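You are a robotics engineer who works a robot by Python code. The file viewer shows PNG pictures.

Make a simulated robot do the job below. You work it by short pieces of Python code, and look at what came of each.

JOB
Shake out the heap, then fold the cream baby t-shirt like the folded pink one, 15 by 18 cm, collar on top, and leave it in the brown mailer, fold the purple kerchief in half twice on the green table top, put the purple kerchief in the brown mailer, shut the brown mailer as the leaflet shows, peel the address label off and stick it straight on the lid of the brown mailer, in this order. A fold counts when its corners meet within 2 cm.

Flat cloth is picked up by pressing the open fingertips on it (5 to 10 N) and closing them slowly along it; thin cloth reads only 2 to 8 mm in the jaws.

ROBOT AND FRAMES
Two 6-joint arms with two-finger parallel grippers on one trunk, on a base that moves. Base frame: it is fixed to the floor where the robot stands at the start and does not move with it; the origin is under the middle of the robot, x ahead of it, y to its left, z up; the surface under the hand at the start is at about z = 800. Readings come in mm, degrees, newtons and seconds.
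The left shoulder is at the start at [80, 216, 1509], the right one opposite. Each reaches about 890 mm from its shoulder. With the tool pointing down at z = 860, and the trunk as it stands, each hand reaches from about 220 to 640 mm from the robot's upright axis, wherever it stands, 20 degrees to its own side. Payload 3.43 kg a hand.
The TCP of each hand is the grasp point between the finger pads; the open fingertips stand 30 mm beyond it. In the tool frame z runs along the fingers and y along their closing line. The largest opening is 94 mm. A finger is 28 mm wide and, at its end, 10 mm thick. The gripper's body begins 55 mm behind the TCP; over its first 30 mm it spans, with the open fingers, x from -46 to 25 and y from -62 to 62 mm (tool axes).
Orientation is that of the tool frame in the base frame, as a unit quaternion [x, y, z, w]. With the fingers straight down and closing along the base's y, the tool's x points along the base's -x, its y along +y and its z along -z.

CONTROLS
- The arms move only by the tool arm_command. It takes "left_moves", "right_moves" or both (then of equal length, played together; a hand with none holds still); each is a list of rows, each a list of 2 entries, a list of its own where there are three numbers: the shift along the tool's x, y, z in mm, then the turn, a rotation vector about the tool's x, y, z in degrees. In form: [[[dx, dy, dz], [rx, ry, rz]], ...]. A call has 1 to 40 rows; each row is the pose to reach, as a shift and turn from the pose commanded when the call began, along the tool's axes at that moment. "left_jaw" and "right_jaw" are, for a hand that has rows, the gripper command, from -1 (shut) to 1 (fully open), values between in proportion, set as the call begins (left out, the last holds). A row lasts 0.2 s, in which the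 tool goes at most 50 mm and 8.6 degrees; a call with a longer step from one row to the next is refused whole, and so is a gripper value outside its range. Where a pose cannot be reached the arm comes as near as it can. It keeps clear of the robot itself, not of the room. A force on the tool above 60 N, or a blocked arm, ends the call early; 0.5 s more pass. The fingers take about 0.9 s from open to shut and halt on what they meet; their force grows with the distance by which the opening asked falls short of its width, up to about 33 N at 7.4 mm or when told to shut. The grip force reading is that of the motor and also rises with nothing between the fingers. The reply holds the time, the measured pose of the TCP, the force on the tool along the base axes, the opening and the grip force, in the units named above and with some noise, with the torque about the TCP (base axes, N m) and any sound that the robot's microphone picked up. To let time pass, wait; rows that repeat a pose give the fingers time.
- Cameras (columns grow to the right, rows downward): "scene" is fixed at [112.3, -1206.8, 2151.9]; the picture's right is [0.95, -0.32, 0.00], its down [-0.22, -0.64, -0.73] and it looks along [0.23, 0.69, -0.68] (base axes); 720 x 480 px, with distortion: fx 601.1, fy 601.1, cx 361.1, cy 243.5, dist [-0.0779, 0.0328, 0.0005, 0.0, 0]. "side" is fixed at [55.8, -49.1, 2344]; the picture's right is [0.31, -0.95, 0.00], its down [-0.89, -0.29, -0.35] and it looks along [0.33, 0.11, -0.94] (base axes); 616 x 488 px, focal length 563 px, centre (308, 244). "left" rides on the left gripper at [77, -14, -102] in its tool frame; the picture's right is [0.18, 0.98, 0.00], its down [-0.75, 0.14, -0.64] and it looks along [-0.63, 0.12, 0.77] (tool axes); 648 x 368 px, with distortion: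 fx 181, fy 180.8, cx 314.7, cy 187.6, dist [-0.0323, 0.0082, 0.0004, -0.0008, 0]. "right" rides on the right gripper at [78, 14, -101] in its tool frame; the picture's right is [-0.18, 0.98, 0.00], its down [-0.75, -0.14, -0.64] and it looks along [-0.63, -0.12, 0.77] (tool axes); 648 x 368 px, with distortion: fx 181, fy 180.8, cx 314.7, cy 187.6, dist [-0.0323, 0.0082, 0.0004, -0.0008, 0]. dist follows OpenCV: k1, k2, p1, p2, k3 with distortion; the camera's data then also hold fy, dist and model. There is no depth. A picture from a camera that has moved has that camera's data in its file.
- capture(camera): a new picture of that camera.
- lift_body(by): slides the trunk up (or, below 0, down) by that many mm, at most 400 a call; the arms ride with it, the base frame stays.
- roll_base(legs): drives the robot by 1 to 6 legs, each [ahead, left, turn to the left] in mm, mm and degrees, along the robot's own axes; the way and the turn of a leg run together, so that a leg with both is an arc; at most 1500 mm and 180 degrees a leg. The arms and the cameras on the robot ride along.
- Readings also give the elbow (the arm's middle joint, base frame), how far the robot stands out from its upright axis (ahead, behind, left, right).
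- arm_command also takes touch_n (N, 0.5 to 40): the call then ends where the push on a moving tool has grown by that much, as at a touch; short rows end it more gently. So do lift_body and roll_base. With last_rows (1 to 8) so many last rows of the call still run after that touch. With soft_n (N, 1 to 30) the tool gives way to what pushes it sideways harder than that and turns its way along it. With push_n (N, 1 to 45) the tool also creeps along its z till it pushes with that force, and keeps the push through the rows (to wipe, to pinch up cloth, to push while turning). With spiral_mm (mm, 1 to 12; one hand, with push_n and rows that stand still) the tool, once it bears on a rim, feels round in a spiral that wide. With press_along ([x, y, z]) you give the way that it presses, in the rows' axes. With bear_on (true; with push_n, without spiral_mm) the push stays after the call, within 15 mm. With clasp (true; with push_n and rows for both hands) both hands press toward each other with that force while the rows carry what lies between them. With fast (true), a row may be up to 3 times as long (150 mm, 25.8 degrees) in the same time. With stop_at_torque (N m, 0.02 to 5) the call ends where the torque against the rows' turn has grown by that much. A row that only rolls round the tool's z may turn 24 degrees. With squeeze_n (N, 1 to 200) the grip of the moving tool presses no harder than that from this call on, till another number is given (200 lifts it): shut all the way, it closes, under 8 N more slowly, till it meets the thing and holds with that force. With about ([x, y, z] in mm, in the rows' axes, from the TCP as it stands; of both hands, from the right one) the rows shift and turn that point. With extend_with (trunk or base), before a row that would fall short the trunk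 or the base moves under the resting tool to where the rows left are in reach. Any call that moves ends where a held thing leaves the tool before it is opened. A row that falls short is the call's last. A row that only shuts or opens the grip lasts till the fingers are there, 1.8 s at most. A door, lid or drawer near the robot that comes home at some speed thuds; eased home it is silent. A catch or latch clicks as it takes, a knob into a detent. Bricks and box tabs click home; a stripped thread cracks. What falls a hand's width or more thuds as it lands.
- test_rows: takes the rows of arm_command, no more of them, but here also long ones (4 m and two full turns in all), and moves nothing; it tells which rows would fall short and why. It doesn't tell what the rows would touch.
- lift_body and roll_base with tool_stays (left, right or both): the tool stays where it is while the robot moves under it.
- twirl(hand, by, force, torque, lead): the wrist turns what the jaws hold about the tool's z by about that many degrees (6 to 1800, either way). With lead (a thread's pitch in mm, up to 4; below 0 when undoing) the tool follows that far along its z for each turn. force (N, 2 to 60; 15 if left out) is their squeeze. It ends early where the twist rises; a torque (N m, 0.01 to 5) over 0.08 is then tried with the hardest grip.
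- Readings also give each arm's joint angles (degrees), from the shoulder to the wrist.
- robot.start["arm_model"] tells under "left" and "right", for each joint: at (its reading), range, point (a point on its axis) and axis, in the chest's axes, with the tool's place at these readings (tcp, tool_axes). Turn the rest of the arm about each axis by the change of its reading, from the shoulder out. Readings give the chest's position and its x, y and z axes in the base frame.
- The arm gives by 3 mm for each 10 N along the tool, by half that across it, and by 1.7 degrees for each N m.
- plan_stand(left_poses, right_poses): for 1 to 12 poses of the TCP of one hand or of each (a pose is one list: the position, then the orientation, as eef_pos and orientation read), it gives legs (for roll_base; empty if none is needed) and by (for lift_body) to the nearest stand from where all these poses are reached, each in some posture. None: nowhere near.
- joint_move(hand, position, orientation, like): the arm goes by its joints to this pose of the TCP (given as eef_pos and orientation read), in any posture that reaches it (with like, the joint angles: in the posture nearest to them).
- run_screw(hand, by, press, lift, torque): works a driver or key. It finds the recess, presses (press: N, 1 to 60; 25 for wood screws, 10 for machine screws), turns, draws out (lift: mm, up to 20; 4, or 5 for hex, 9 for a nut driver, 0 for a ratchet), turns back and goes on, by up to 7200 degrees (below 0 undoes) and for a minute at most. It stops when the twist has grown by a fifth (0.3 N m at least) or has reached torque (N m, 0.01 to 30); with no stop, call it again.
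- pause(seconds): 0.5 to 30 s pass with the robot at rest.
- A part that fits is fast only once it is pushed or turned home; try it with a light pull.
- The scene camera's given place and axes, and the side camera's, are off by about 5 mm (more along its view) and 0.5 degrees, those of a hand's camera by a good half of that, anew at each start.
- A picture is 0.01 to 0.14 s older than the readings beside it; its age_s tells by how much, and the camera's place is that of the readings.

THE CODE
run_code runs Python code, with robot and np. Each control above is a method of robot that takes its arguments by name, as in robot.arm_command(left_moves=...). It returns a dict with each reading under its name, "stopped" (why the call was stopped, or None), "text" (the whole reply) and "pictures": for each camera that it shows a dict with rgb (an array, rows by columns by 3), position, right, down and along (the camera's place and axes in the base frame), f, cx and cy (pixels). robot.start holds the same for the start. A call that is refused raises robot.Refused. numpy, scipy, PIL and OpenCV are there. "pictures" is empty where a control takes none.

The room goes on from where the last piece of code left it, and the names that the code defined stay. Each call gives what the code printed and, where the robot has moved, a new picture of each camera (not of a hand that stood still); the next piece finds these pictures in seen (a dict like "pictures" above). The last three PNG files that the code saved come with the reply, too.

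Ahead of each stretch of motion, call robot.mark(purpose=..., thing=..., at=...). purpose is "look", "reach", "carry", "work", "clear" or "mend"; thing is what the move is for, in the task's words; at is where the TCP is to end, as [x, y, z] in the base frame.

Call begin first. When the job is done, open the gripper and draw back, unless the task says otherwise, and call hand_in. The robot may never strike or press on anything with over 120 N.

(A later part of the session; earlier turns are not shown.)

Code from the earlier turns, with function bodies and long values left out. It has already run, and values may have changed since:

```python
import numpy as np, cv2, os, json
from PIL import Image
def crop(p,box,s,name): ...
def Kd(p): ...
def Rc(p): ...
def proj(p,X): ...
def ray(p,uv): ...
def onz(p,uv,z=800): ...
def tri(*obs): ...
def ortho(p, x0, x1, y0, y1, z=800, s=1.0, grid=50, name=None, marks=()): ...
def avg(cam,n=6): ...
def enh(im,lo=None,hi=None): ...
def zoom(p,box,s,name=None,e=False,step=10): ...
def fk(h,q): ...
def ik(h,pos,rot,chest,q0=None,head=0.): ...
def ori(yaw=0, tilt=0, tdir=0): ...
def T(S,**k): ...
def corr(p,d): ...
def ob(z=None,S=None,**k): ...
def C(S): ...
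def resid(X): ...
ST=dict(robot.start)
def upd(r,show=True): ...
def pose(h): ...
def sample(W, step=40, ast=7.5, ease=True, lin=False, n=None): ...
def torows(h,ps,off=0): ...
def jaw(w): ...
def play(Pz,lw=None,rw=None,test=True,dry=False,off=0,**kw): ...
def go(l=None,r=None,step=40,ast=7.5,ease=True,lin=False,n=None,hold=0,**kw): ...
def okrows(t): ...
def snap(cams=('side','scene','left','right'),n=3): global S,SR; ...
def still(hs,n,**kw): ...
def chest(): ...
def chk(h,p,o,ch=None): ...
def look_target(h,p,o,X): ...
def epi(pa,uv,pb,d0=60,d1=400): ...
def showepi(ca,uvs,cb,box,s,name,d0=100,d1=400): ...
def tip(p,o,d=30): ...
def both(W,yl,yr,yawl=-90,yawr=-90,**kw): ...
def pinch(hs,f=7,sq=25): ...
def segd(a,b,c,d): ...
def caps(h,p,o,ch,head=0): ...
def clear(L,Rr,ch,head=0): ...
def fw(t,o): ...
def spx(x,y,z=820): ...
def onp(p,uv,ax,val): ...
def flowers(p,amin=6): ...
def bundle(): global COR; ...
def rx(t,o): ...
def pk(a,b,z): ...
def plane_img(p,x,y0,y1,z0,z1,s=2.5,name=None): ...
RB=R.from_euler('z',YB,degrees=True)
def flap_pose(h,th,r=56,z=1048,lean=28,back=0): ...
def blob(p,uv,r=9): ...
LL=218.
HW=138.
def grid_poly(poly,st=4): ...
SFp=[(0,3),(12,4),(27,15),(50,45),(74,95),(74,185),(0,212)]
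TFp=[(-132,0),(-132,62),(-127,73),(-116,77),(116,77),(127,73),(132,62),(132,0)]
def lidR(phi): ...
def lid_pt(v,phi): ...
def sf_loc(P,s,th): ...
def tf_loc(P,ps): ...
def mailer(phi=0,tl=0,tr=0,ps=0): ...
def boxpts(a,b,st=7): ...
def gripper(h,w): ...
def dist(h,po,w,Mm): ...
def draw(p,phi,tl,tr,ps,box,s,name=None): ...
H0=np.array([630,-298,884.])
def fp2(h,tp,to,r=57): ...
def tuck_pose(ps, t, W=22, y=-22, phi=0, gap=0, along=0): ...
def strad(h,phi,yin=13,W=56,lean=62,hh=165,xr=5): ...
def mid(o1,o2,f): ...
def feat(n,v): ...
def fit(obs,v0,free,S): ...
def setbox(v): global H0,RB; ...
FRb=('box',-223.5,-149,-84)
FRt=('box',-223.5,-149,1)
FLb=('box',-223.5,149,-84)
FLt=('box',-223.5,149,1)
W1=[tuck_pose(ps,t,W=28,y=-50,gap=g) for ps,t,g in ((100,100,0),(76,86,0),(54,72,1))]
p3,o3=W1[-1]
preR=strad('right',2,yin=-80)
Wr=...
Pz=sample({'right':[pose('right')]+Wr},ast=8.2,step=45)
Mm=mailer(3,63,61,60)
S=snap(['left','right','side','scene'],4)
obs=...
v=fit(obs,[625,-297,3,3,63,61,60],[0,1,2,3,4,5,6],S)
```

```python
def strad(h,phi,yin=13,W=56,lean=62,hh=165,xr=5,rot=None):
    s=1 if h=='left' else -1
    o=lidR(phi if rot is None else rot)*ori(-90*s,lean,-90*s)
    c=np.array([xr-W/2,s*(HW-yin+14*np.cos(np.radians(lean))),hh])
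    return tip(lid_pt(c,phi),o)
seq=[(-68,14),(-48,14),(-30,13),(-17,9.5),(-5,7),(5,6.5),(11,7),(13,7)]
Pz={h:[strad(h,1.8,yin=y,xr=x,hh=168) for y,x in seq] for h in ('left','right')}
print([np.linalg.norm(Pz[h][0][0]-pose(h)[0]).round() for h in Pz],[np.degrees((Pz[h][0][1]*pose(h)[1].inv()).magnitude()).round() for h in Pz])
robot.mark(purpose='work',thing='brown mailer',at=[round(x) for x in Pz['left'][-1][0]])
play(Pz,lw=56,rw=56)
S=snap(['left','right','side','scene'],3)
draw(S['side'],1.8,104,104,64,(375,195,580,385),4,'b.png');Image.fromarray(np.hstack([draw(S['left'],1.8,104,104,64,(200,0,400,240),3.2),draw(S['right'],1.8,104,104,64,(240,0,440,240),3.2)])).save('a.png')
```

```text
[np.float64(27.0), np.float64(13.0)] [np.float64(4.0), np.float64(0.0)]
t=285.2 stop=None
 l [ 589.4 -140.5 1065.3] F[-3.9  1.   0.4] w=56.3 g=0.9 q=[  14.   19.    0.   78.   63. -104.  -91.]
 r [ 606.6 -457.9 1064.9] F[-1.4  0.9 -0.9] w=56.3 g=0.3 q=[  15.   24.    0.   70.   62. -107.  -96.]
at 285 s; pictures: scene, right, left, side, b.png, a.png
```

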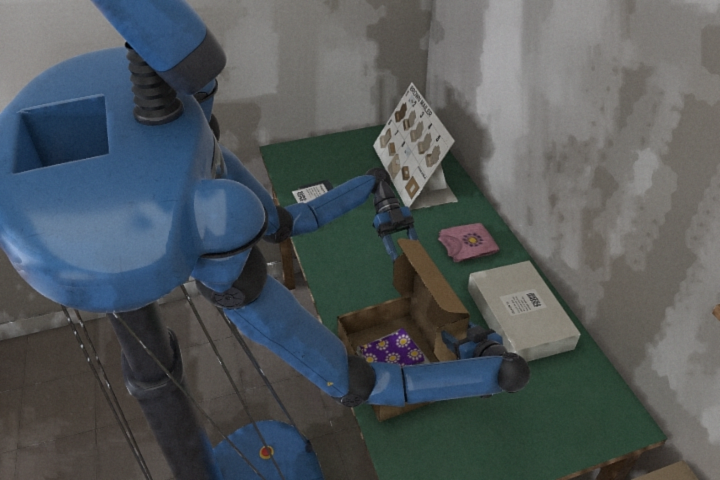

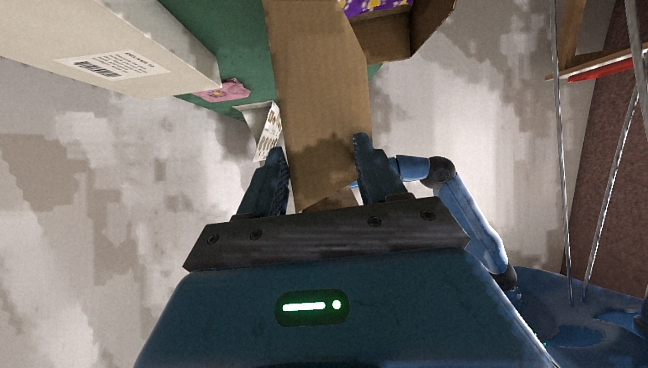

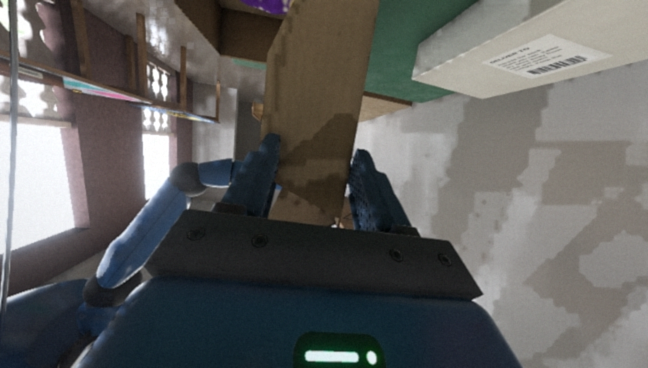

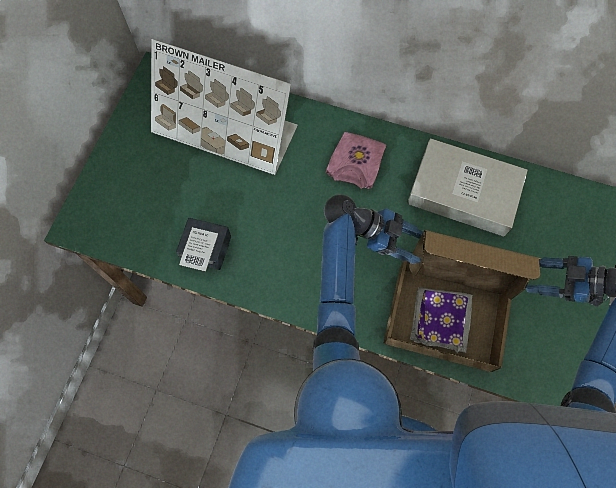

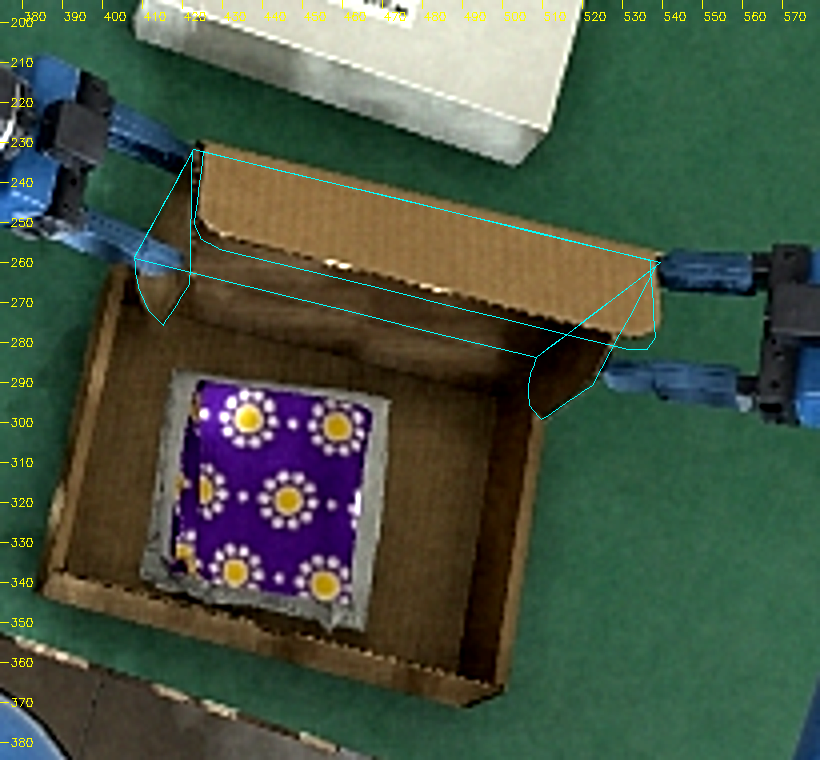

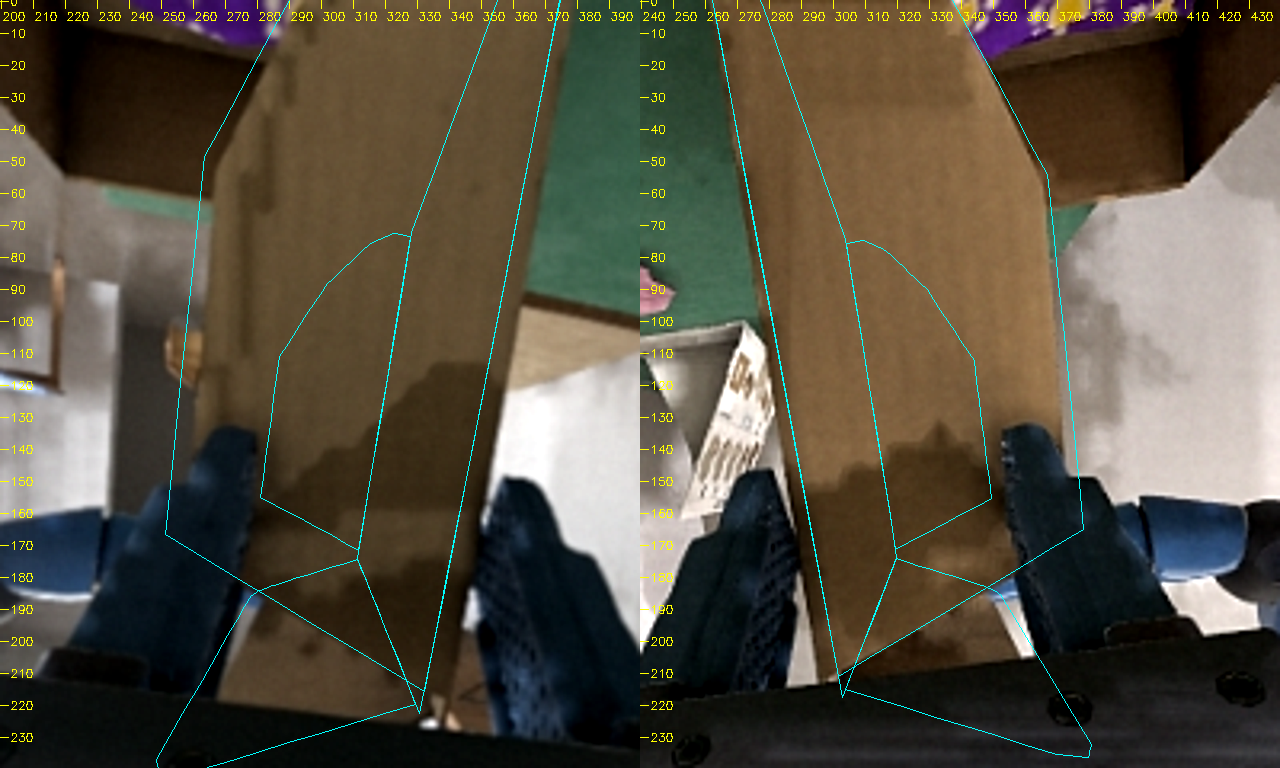

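```python
robot.mark(purpose='work',thing='brown mailer',at=[round(x) for x in strad('left',32)[0]])
seq=[(4,166.5,6),(9,165,5),(15,164,4),(22,163,3.5),(28,162,3),(32,162,3)]
play({h:[strad(h,p,hh=hh,xr=x,rot=.88*p) for p,hh,x in seq] for h in ('left','right')})
S=snap(['left','right','side','scene'],3)
draw(S['side'],32,104,104,64,(375,215,580,385),5,'b.png');Image.fromarray(np.hstack([draw(S['left'],32,104,104,64,(200,0,440,240),2.7),draw(S['right'],32,104,104,64,(200,0,440,240),2.7)])).save('a.png')
```

```text
t=286.9 stop=None
 l [ 503.4 -147.2 1021.5] F[-2.7 -0.1  3.5] w=56.3 g=1.2 q=[  18.   -1.    0.   95.   66.  -93. -120.]
 r [ 521.  -461.3 1021.1] F[-2.   0.1 -1.2] w=56.7 g=1.1 q=[  21.    4.    0.   89.   66.  -99. -123.]
at 287 s; pictures: scene, right, left, side, b.png, a.png
```

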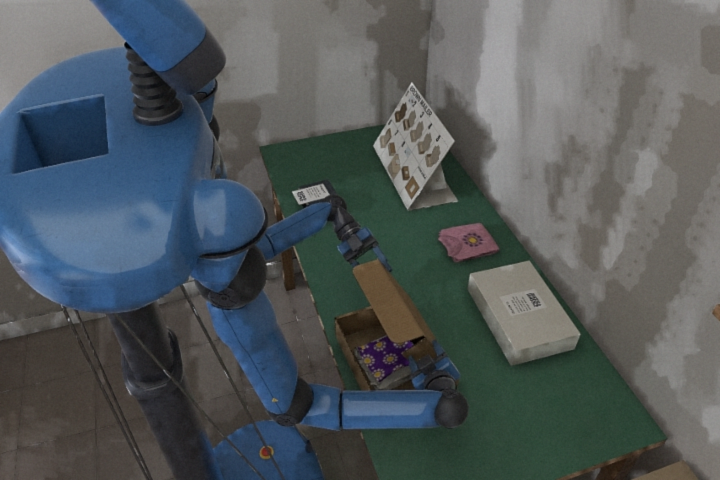

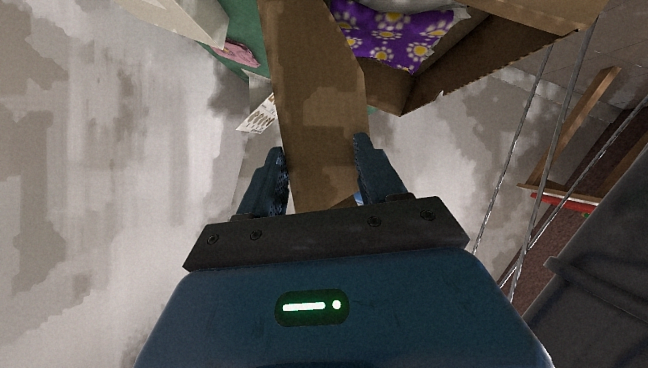

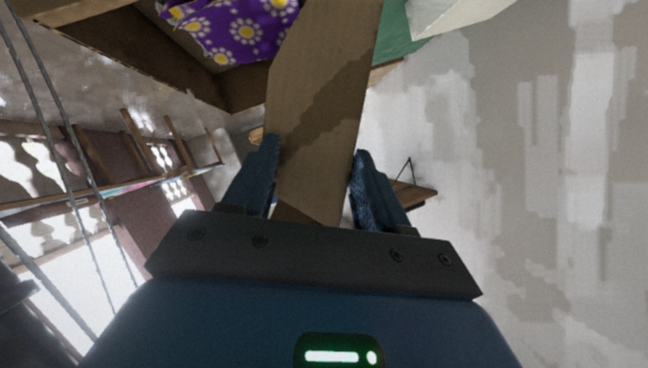

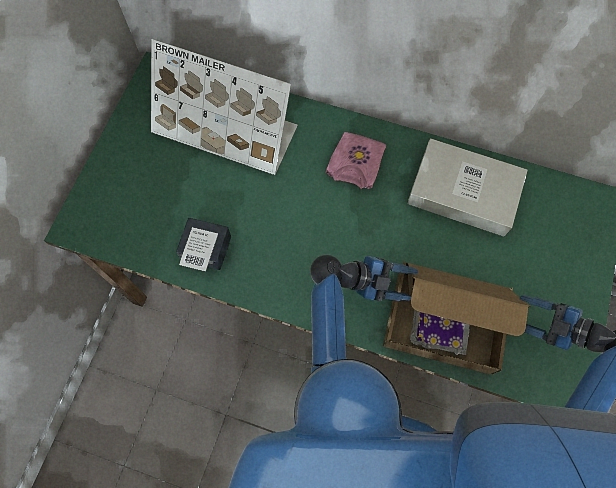

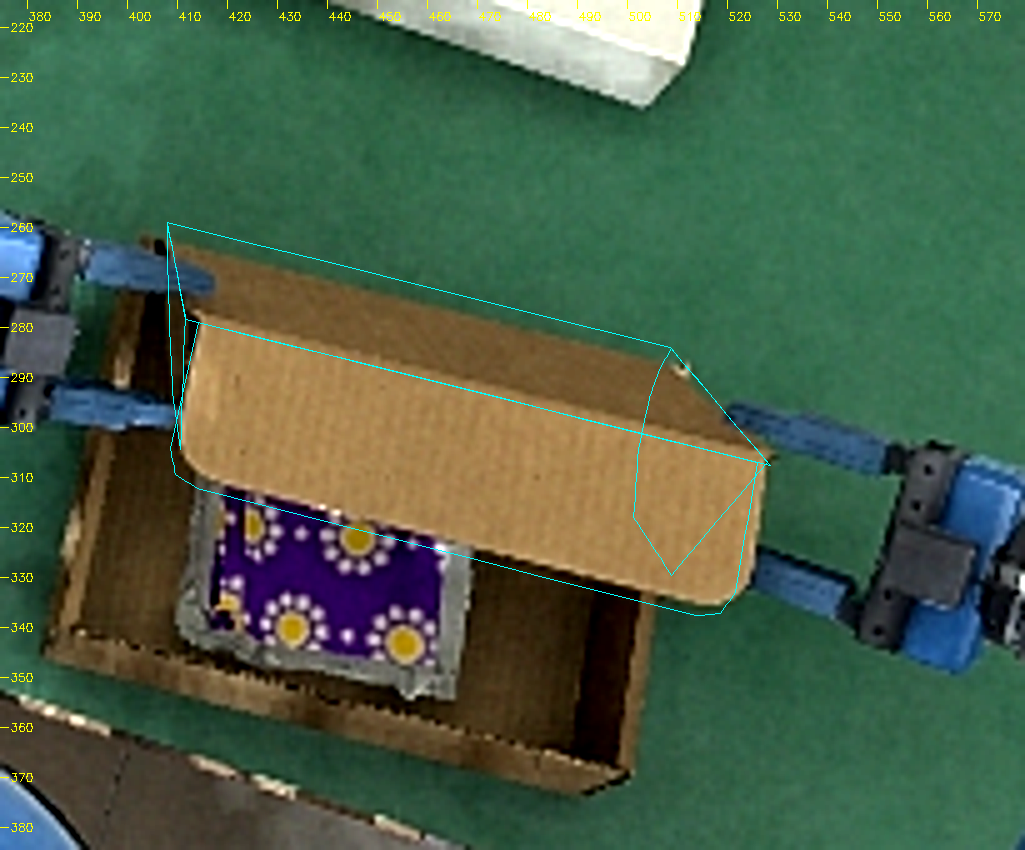

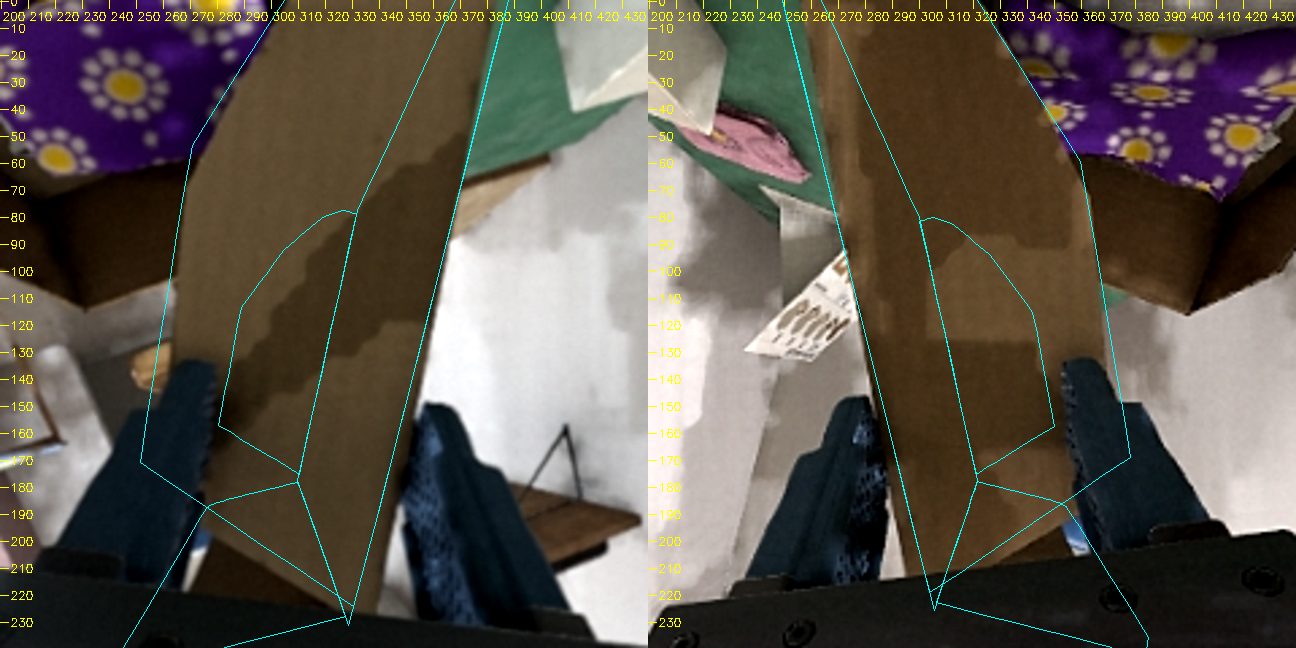

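```python
robot.mark(purpose='work',thing='brown mailer',at=[round(x) for x in strad('left',60)[0]])
seq=[(36,162),(42.5,162),(49,162),(55,162),(59,162),(60,162)]
play({h:[strad(h,p,hh=hh,xr=3,rot=.88*p) for p,hh in seq] for h in ('left','right')})
S=snap(['left','right','side','scene'],3)
draw(S['side'],60,104,104,64,(355,235,560,395),5,'b.png');Image.fromarray(np.hstack([draw(S['left'],60,104,104,64,(120,0,440,260),2),draw(S['right'],60,104,104,64,(200,0,520,260),2)])).save('a.png');draw(S['scene'],60,104,104,64,(315,250,475,430),5,'c.png');
```

```text
t=289.0 stop=None
 l [ 452.5 -149.   951.3] F[-2.6  1.1  2.5] w=56.3 g=1.3 q=[  24.  -10.    0.   85.   75.  -84. -160.]
 r [ 470.5 -464.5  951.8] F[-2.2  0.3 -2.2] w=56.7 g=0.1 q=[  27.   -5.    0.   80.   73.  -92. -162.]
at 289 s; pictures: scene, right, left, side, b.png, a.png, c.png
```

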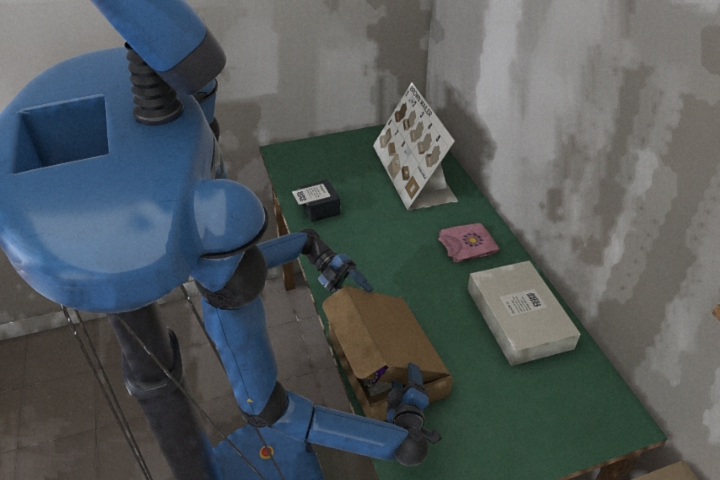

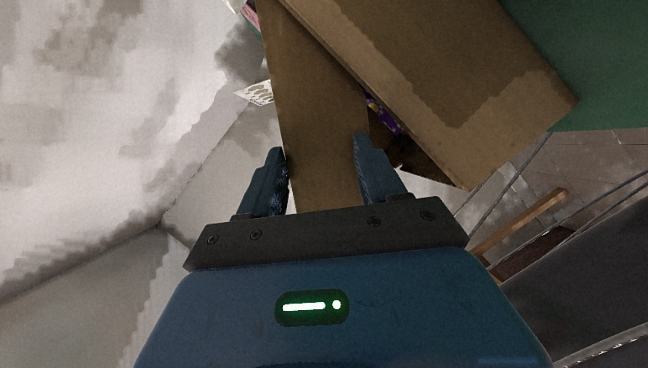

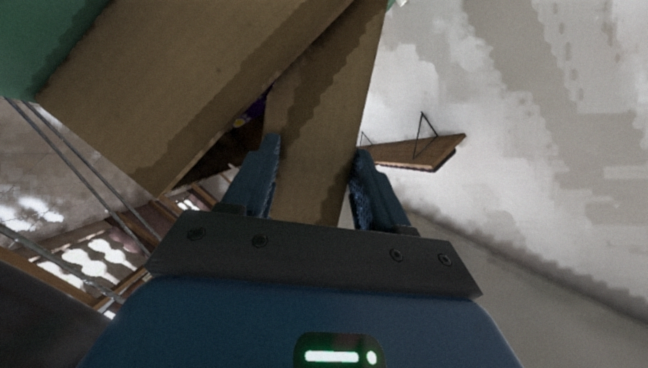

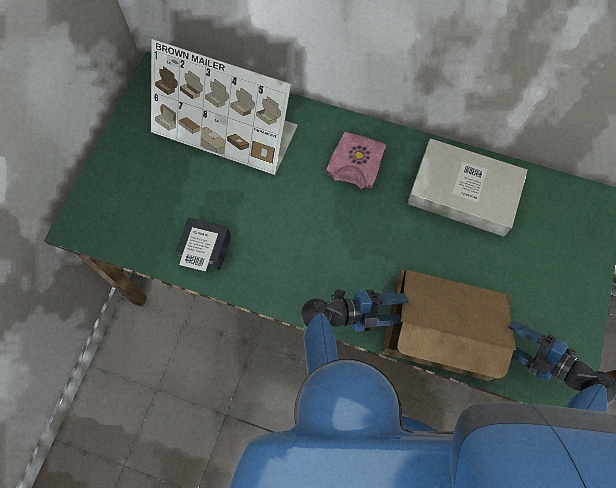

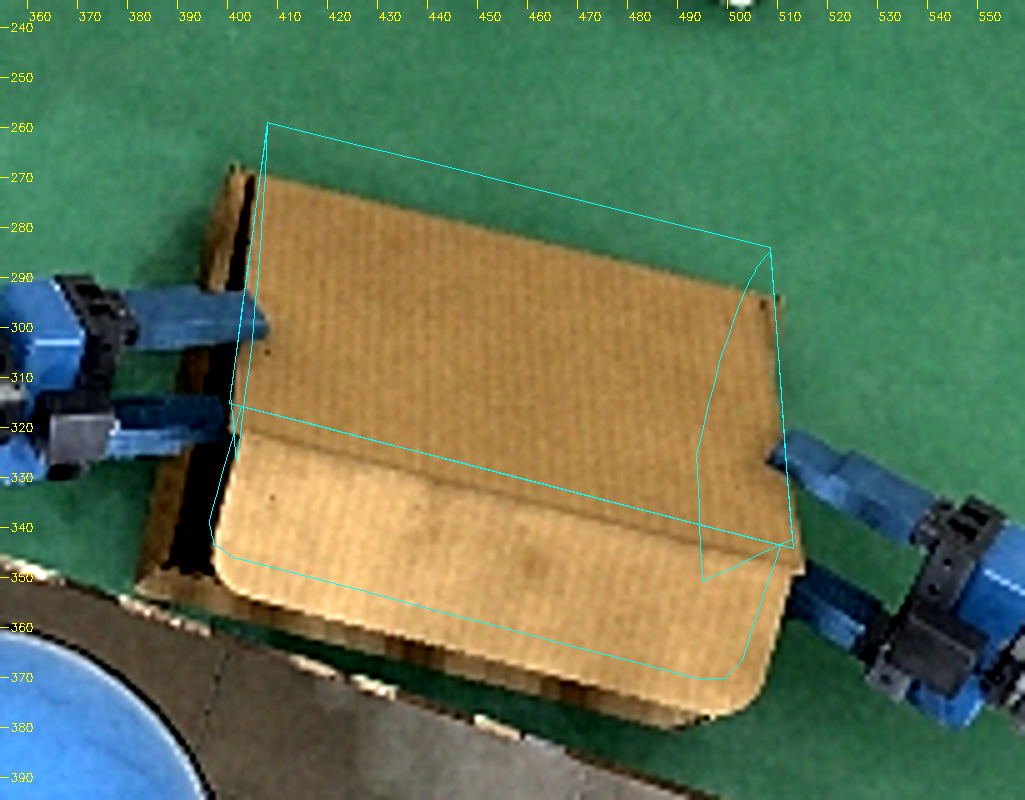

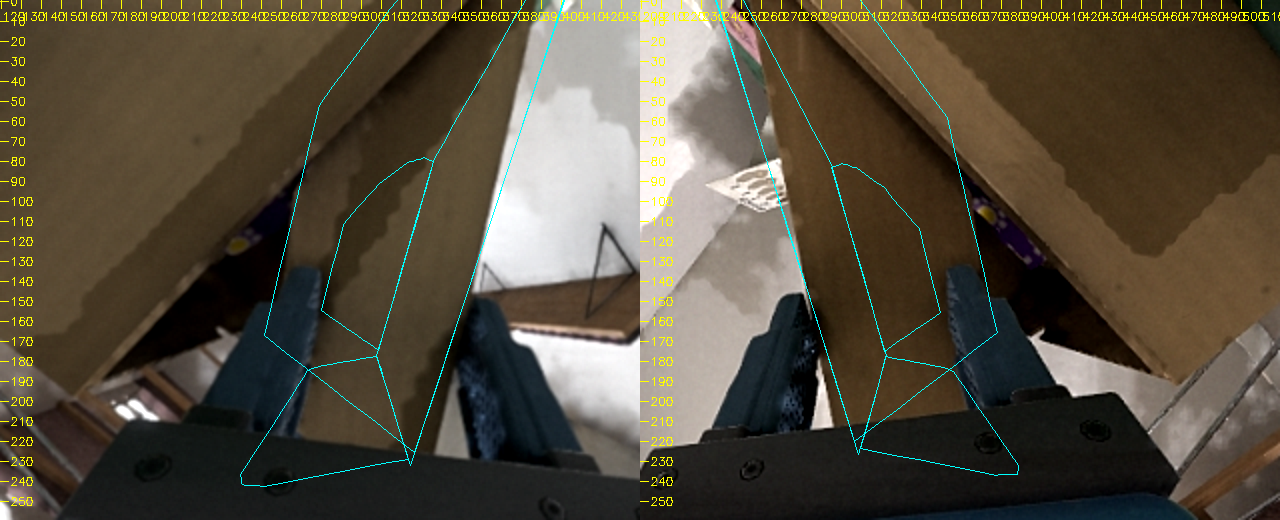

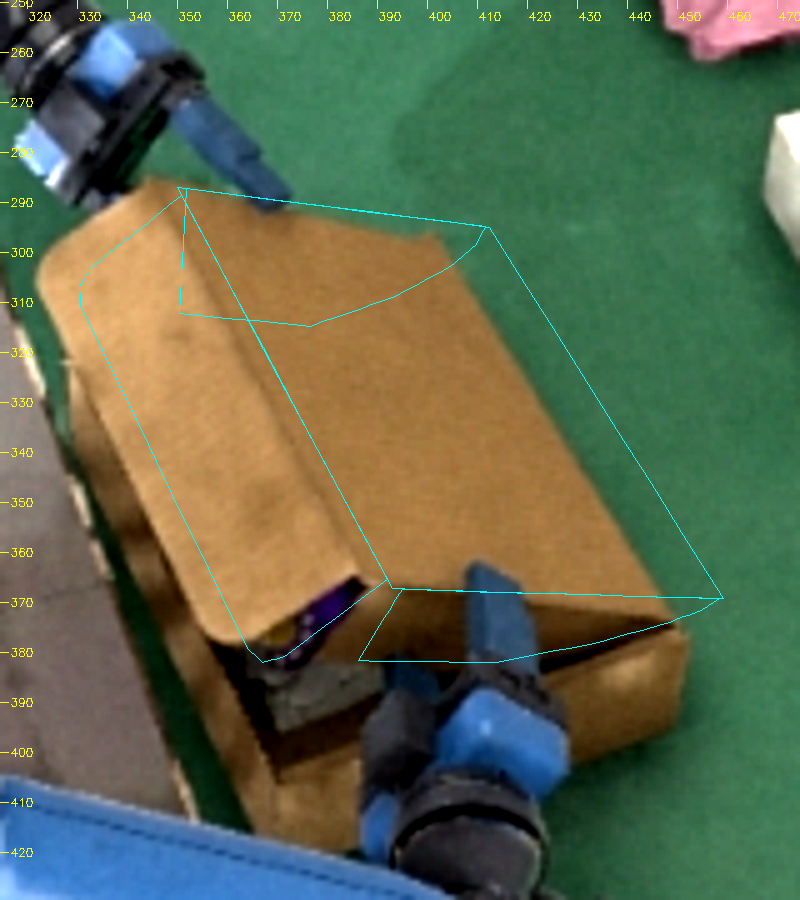

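```python
obs=[('side',FLb,(381.5,353.3)),('side',FRb,(489,380.5)),('scene',('box',0,-149,0),(451.5,376.5)),('side',('box',0,149,0),(400.5,267.5)),('side',('box',0,-149,0),(511.3,294)),
('right',FRt,(471.5,191.5)),('right',FRb,(580,100)),('left',FLt,(158,199)),('left',FLb,(36,98)),
('side',('lid',-138,218),(515.5,349)),('side',('lid',138,218),(400.3,320.3)),('scene',('lid',138,218),(344,285.3)),('scene',('lid',-138,218),(389,366.5)),('side',('T',116,77),(404.5,353.7)),('side',('T',-116,77),(499,378)),('scene',('T',-132,62),(361,378))]
v=fit(obs,[600,-298,3,54,104,104,60],[0,1,2,3,6],S); setbox(v)
draw(S['side'],*v[3:],(355,235,560,395),5,'b.png');draw(S['scene'],*v[3:],(315,250,475,430),5,'c.png')
print('table edge',onz(S['side'],np.array([380,354.5]),800),onz(S['side'],np.array([470,380.5]),800),feat(FLb,v),feat(FRb,v))
```

```text
[ 599.1 -300.7    3.6   54.9  104.   104.    54.9] [1.  1.7 1.3 2.1 0.6 1.1 9.6 3.3 5.4 0.4 0.9 0.2 1.3 1.9 0.6 2.5]
table edge [ 359.71006769 -162.5824786   800.        ] [ 367.57985819 -410.77668274  800.        ] [ 366.72656725 -166.00201139  800.        ] [ 385.44606201 -463.41347808  800.        ]
at 289 s; pictures: b.png, c.png
```

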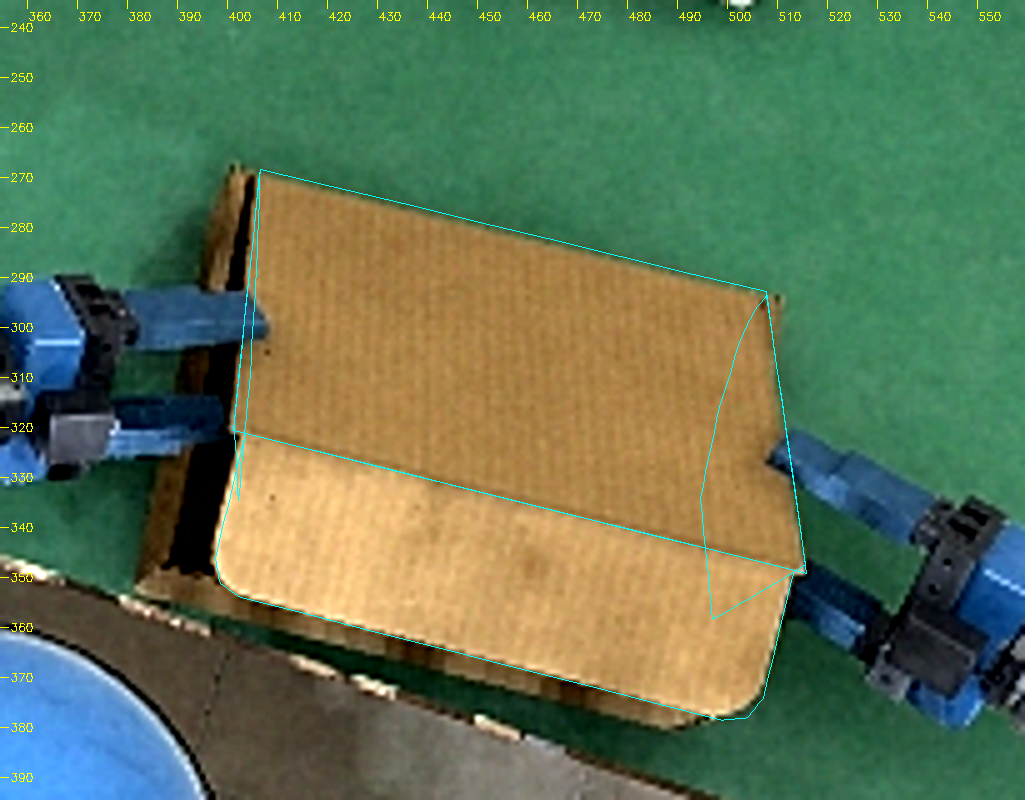

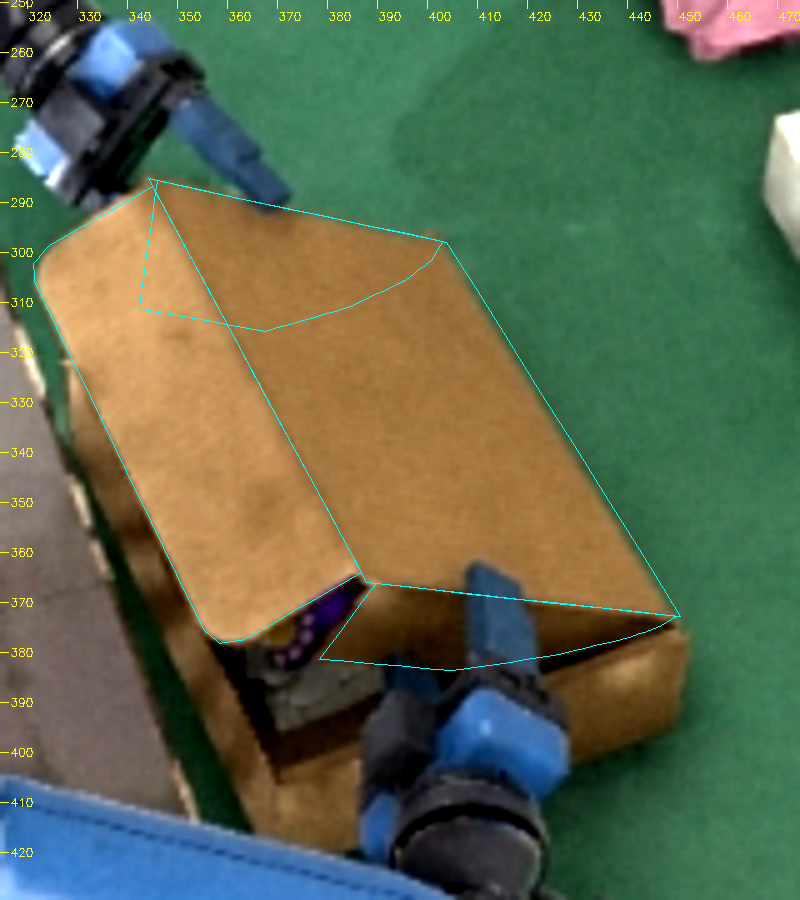

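```python
import inspect
S=snap(['scene','side','left','right'],1)
from PIL import Image
for k in ['scene','side']:
    Image.fromarray(S[k]['rgb'].astype('uint8')).save(f'/tmp/{k}.png')
im=np.vstack([S['left']['rgb'],S['right']['rgb']]).astype('uint8')
Image.fromarray(im).save('/tmp/hands.png')
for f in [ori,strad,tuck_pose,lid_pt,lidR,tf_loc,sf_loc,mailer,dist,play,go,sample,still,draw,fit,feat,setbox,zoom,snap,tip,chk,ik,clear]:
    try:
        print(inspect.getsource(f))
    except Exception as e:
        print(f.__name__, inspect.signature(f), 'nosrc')
print(H0,RB)
print(pose('left'),pose('right'))
```

```text
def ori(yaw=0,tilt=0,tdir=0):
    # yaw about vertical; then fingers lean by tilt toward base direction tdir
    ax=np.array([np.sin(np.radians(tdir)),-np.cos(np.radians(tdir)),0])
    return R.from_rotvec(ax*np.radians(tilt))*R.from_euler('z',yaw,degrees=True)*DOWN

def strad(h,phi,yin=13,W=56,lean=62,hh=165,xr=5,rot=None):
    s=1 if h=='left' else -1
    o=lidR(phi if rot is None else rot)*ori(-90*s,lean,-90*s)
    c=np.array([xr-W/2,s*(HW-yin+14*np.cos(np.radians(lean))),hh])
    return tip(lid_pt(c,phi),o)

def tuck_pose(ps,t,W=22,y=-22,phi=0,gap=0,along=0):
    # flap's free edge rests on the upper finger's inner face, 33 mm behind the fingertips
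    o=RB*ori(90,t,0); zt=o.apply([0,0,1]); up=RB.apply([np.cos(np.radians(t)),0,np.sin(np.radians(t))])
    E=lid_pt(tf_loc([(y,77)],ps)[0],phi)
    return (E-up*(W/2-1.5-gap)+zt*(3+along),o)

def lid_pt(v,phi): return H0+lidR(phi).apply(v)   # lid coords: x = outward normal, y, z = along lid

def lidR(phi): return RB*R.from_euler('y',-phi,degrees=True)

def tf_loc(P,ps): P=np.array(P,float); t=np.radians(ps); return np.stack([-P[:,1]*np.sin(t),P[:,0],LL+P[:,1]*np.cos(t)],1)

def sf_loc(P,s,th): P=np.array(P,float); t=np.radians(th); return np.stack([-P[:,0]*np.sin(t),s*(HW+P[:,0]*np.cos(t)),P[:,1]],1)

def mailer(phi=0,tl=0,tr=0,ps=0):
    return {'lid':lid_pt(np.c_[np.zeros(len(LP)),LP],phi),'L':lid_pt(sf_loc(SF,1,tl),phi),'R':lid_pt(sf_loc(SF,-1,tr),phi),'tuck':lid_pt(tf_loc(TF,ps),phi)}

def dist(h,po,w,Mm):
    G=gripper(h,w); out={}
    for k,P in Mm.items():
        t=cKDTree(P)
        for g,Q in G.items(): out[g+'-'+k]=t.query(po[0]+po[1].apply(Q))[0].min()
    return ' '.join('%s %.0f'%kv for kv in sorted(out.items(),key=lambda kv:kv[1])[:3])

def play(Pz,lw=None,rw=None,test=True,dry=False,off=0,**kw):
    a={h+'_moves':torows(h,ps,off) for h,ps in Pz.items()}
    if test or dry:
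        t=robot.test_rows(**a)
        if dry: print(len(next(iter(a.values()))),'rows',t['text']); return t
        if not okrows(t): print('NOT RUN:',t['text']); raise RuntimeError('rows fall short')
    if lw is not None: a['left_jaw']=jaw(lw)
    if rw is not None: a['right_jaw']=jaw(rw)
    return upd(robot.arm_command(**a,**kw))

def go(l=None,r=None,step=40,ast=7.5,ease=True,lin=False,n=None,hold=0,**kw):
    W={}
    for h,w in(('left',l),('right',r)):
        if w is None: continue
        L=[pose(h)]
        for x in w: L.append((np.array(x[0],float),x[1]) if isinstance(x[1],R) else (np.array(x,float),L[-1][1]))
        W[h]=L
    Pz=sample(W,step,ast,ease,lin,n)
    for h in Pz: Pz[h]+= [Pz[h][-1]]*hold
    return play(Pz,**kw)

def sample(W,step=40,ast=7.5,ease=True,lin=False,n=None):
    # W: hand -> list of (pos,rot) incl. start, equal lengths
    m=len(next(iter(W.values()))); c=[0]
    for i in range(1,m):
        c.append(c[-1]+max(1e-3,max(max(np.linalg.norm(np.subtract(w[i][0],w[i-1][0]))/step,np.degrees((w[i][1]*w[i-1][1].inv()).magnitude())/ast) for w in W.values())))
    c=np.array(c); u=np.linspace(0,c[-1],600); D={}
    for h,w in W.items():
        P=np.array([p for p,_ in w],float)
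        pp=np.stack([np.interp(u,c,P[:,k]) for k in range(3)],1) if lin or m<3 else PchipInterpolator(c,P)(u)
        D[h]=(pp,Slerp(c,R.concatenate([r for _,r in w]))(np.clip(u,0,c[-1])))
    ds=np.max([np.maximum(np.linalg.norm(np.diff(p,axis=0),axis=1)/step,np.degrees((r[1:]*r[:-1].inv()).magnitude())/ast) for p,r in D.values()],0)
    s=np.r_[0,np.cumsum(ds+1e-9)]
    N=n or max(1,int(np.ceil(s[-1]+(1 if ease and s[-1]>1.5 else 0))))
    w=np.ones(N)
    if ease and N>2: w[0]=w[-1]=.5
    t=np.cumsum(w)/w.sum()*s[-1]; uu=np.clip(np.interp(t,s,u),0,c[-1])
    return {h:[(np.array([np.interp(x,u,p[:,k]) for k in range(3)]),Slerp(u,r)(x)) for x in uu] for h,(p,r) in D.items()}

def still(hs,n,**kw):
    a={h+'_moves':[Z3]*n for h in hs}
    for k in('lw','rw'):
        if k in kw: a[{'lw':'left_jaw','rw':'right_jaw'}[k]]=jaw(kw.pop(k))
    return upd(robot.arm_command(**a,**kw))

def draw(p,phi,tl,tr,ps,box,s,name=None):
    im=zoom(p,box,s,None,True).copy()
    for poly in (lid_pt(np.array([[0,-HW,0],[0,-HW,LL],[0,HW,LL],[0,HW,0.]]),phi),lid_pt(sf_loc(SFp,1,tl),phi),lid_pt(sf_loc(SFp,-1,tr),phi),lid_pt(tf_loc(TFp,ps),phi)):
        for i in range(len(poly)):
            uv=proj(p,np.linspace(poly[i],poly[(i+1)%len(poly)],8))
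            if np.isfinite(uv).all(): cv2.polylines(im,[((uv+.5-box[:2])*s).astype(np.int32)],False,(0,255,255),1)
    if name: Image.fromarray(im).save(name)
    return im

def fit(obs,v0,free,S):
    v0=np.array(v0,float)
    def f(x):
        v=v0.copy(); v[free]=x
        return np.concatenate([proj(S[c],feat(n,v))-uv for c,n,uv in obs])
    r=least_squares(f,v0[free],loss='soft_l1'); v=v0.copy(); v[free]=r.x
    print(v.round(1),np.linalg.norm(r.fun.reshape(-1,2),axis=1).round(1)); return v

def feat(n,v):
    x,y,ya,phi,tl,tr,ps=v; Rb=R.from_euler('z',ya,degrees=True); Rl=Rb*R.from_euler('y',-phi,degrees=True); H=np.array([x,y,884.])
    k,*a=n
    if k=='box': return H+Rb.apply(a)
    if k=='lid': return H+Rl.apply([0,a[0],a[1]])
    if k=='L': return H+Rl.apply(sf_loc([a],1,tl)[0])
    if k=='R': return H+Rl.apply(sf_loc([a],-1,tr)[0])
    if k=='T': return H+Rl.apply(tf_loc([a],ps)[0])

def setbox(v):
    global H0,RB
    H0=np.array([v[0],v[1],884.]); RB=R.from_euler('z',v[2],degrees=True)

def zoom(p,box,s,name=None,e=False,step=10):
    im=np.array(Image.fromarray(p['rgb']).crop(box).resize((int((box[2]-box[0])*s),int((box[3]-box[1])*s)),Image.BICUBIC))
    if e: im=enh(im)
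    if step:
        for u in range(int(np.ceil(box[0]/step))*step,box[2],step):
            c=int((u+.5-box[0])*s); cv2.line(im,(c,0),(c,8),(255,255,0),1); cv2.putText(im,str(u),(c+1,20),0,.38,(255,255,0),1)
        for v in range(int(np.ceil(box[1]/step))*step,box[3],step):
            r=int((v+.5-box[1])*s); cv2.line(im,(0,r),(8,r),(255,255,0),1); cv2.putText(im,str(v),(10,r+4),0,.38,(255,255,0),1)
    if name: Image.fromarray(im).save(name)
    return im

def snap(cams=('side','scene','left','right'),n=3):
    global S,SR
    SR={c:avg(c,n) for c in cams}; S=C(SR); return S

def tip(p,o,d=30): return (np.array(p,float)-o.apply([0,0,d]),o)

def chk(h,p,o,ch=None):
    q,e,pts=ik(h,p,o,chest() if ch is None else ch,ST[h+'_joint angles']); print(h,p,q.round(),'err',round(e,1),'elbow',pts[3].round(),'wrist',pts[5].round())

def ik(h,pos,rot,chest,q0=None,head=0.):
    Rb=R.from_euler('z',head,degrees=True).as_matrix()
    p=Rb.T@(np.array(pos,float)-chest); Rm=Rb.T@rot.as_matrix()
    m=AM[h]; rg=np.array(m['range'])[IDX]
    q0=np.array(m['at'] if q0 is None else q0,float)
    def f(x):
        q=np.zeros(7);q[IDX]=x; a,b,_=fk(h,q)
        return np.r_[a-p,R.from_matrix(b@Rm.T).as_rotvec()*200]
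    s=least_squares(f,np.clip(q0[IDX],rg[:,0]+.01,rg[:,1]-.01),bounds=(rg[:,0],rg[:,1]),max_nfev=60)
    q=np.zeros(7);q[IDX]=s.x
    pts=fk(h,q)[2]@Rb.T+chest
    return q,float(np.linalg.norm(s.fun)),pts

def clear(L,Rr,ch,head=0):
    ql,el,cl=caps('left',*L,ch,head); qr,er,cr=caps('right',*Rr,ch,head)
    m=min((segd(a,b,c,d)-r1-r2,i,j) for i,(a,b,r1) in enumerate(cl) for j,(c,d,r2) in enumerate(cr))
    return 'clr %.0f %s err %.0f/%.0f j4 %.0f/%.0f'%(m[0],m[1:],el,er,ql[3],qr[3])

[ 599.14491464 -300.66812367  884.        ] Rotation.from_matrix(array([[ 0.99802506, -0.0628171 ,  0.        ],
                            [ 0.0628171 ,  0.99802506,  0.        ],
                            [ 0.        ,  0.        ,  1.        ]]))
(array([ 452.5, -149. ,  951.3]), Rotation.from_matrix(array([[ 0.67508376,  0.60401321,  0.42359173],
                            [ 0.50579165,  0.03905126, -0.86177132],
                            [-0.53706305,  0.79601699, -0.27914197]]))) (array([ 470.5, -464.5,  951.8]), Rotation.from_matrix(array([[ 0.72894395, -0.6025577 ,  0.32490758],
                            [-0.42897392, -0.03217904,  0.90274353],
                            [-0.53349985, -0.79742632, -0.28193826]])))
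at 289 s; pictures: scene.png, side.png, hands.png
```

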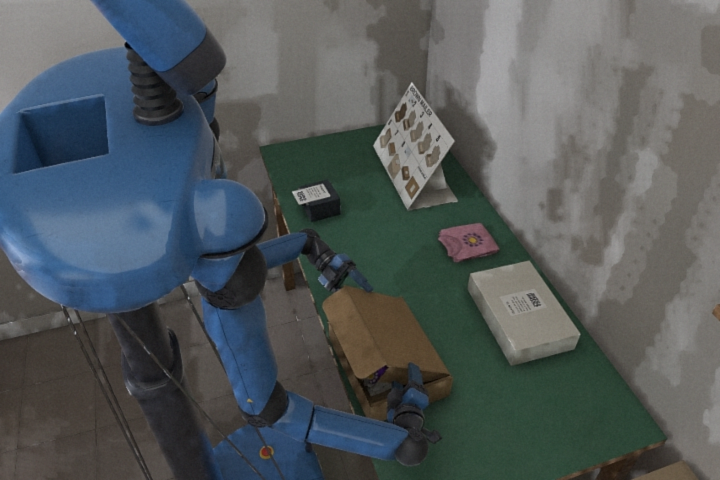

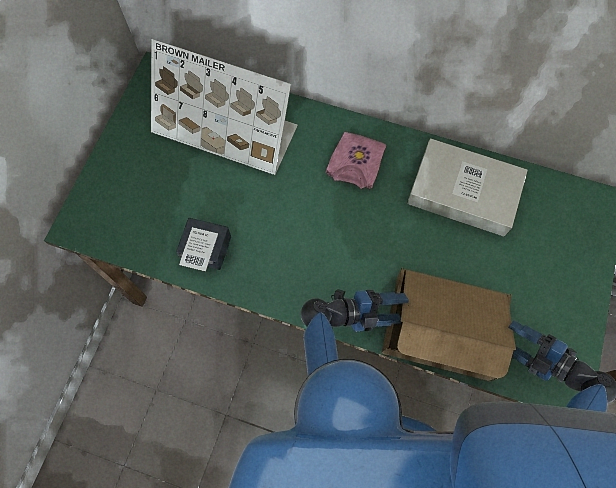

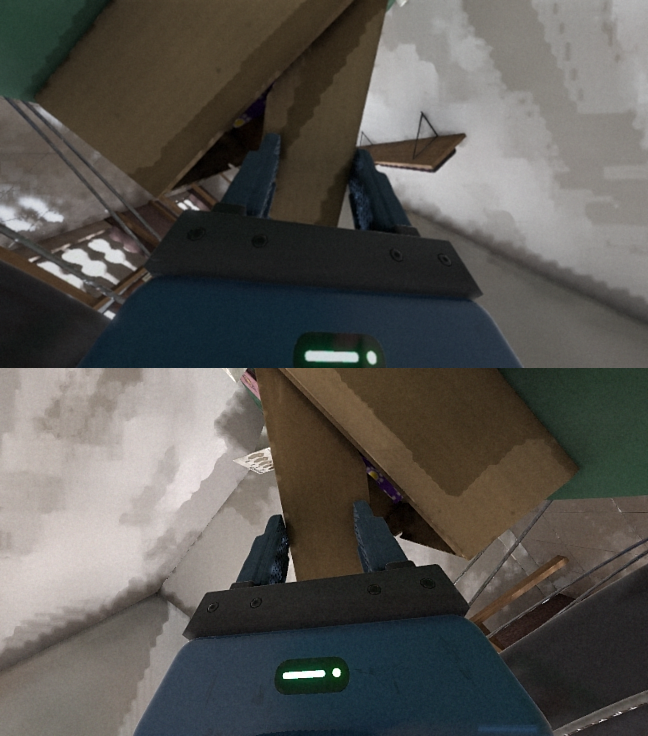

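```python
S=snap(['scene','side','left','right'],8)
zoom(S['side'],(145,35,300,180),7,'/tmp/a.png',True,0)
draw(S['side'],54.9,104,104,55,np.array([360,250,560,400]),5,'/tmp/b.png')
draw(S['scene'],54.9,104,104,55,np.array([300,260,480,440]),5,'/tmp/c.png')
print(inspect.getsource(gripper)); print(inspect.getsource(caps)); print(SFp,TFp,LL,HW)
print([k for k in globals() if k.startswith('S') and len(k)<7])
```

```text
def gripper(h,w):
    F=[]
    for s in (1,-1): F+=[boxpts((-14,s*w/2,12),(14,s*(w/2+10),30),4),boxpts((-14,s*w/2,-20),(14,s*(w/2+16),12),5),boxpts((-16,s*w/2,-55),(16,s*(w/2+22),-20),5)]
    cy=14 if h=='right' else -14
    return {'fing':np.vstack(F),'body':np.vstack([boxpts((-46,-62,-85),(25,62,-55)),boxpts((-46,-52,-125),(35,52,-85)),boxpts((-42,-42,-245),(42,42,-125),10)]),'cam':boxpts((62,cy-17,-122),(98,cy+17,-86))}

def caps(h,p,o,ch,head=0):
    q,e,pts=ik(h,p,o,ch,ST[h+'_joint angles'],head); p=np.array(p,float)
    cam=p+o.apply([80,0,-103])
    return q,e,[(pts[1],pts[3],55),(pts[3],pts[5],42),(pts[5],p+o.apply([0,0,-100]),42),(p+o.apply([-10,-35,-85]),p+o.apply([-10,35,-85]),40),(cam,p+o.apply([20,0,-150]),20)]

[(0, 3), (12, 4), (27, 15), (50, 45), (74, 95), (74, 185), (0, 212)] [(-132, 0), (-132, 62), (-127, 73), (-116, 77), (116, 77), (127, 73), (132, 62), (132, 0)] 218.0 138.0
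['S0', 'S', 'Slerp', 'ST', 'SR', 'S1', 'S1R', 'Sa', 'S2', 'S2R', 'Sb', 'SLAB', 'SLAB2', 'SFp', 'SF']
at 289 s; pictures: a.png, b.png, c.png
```

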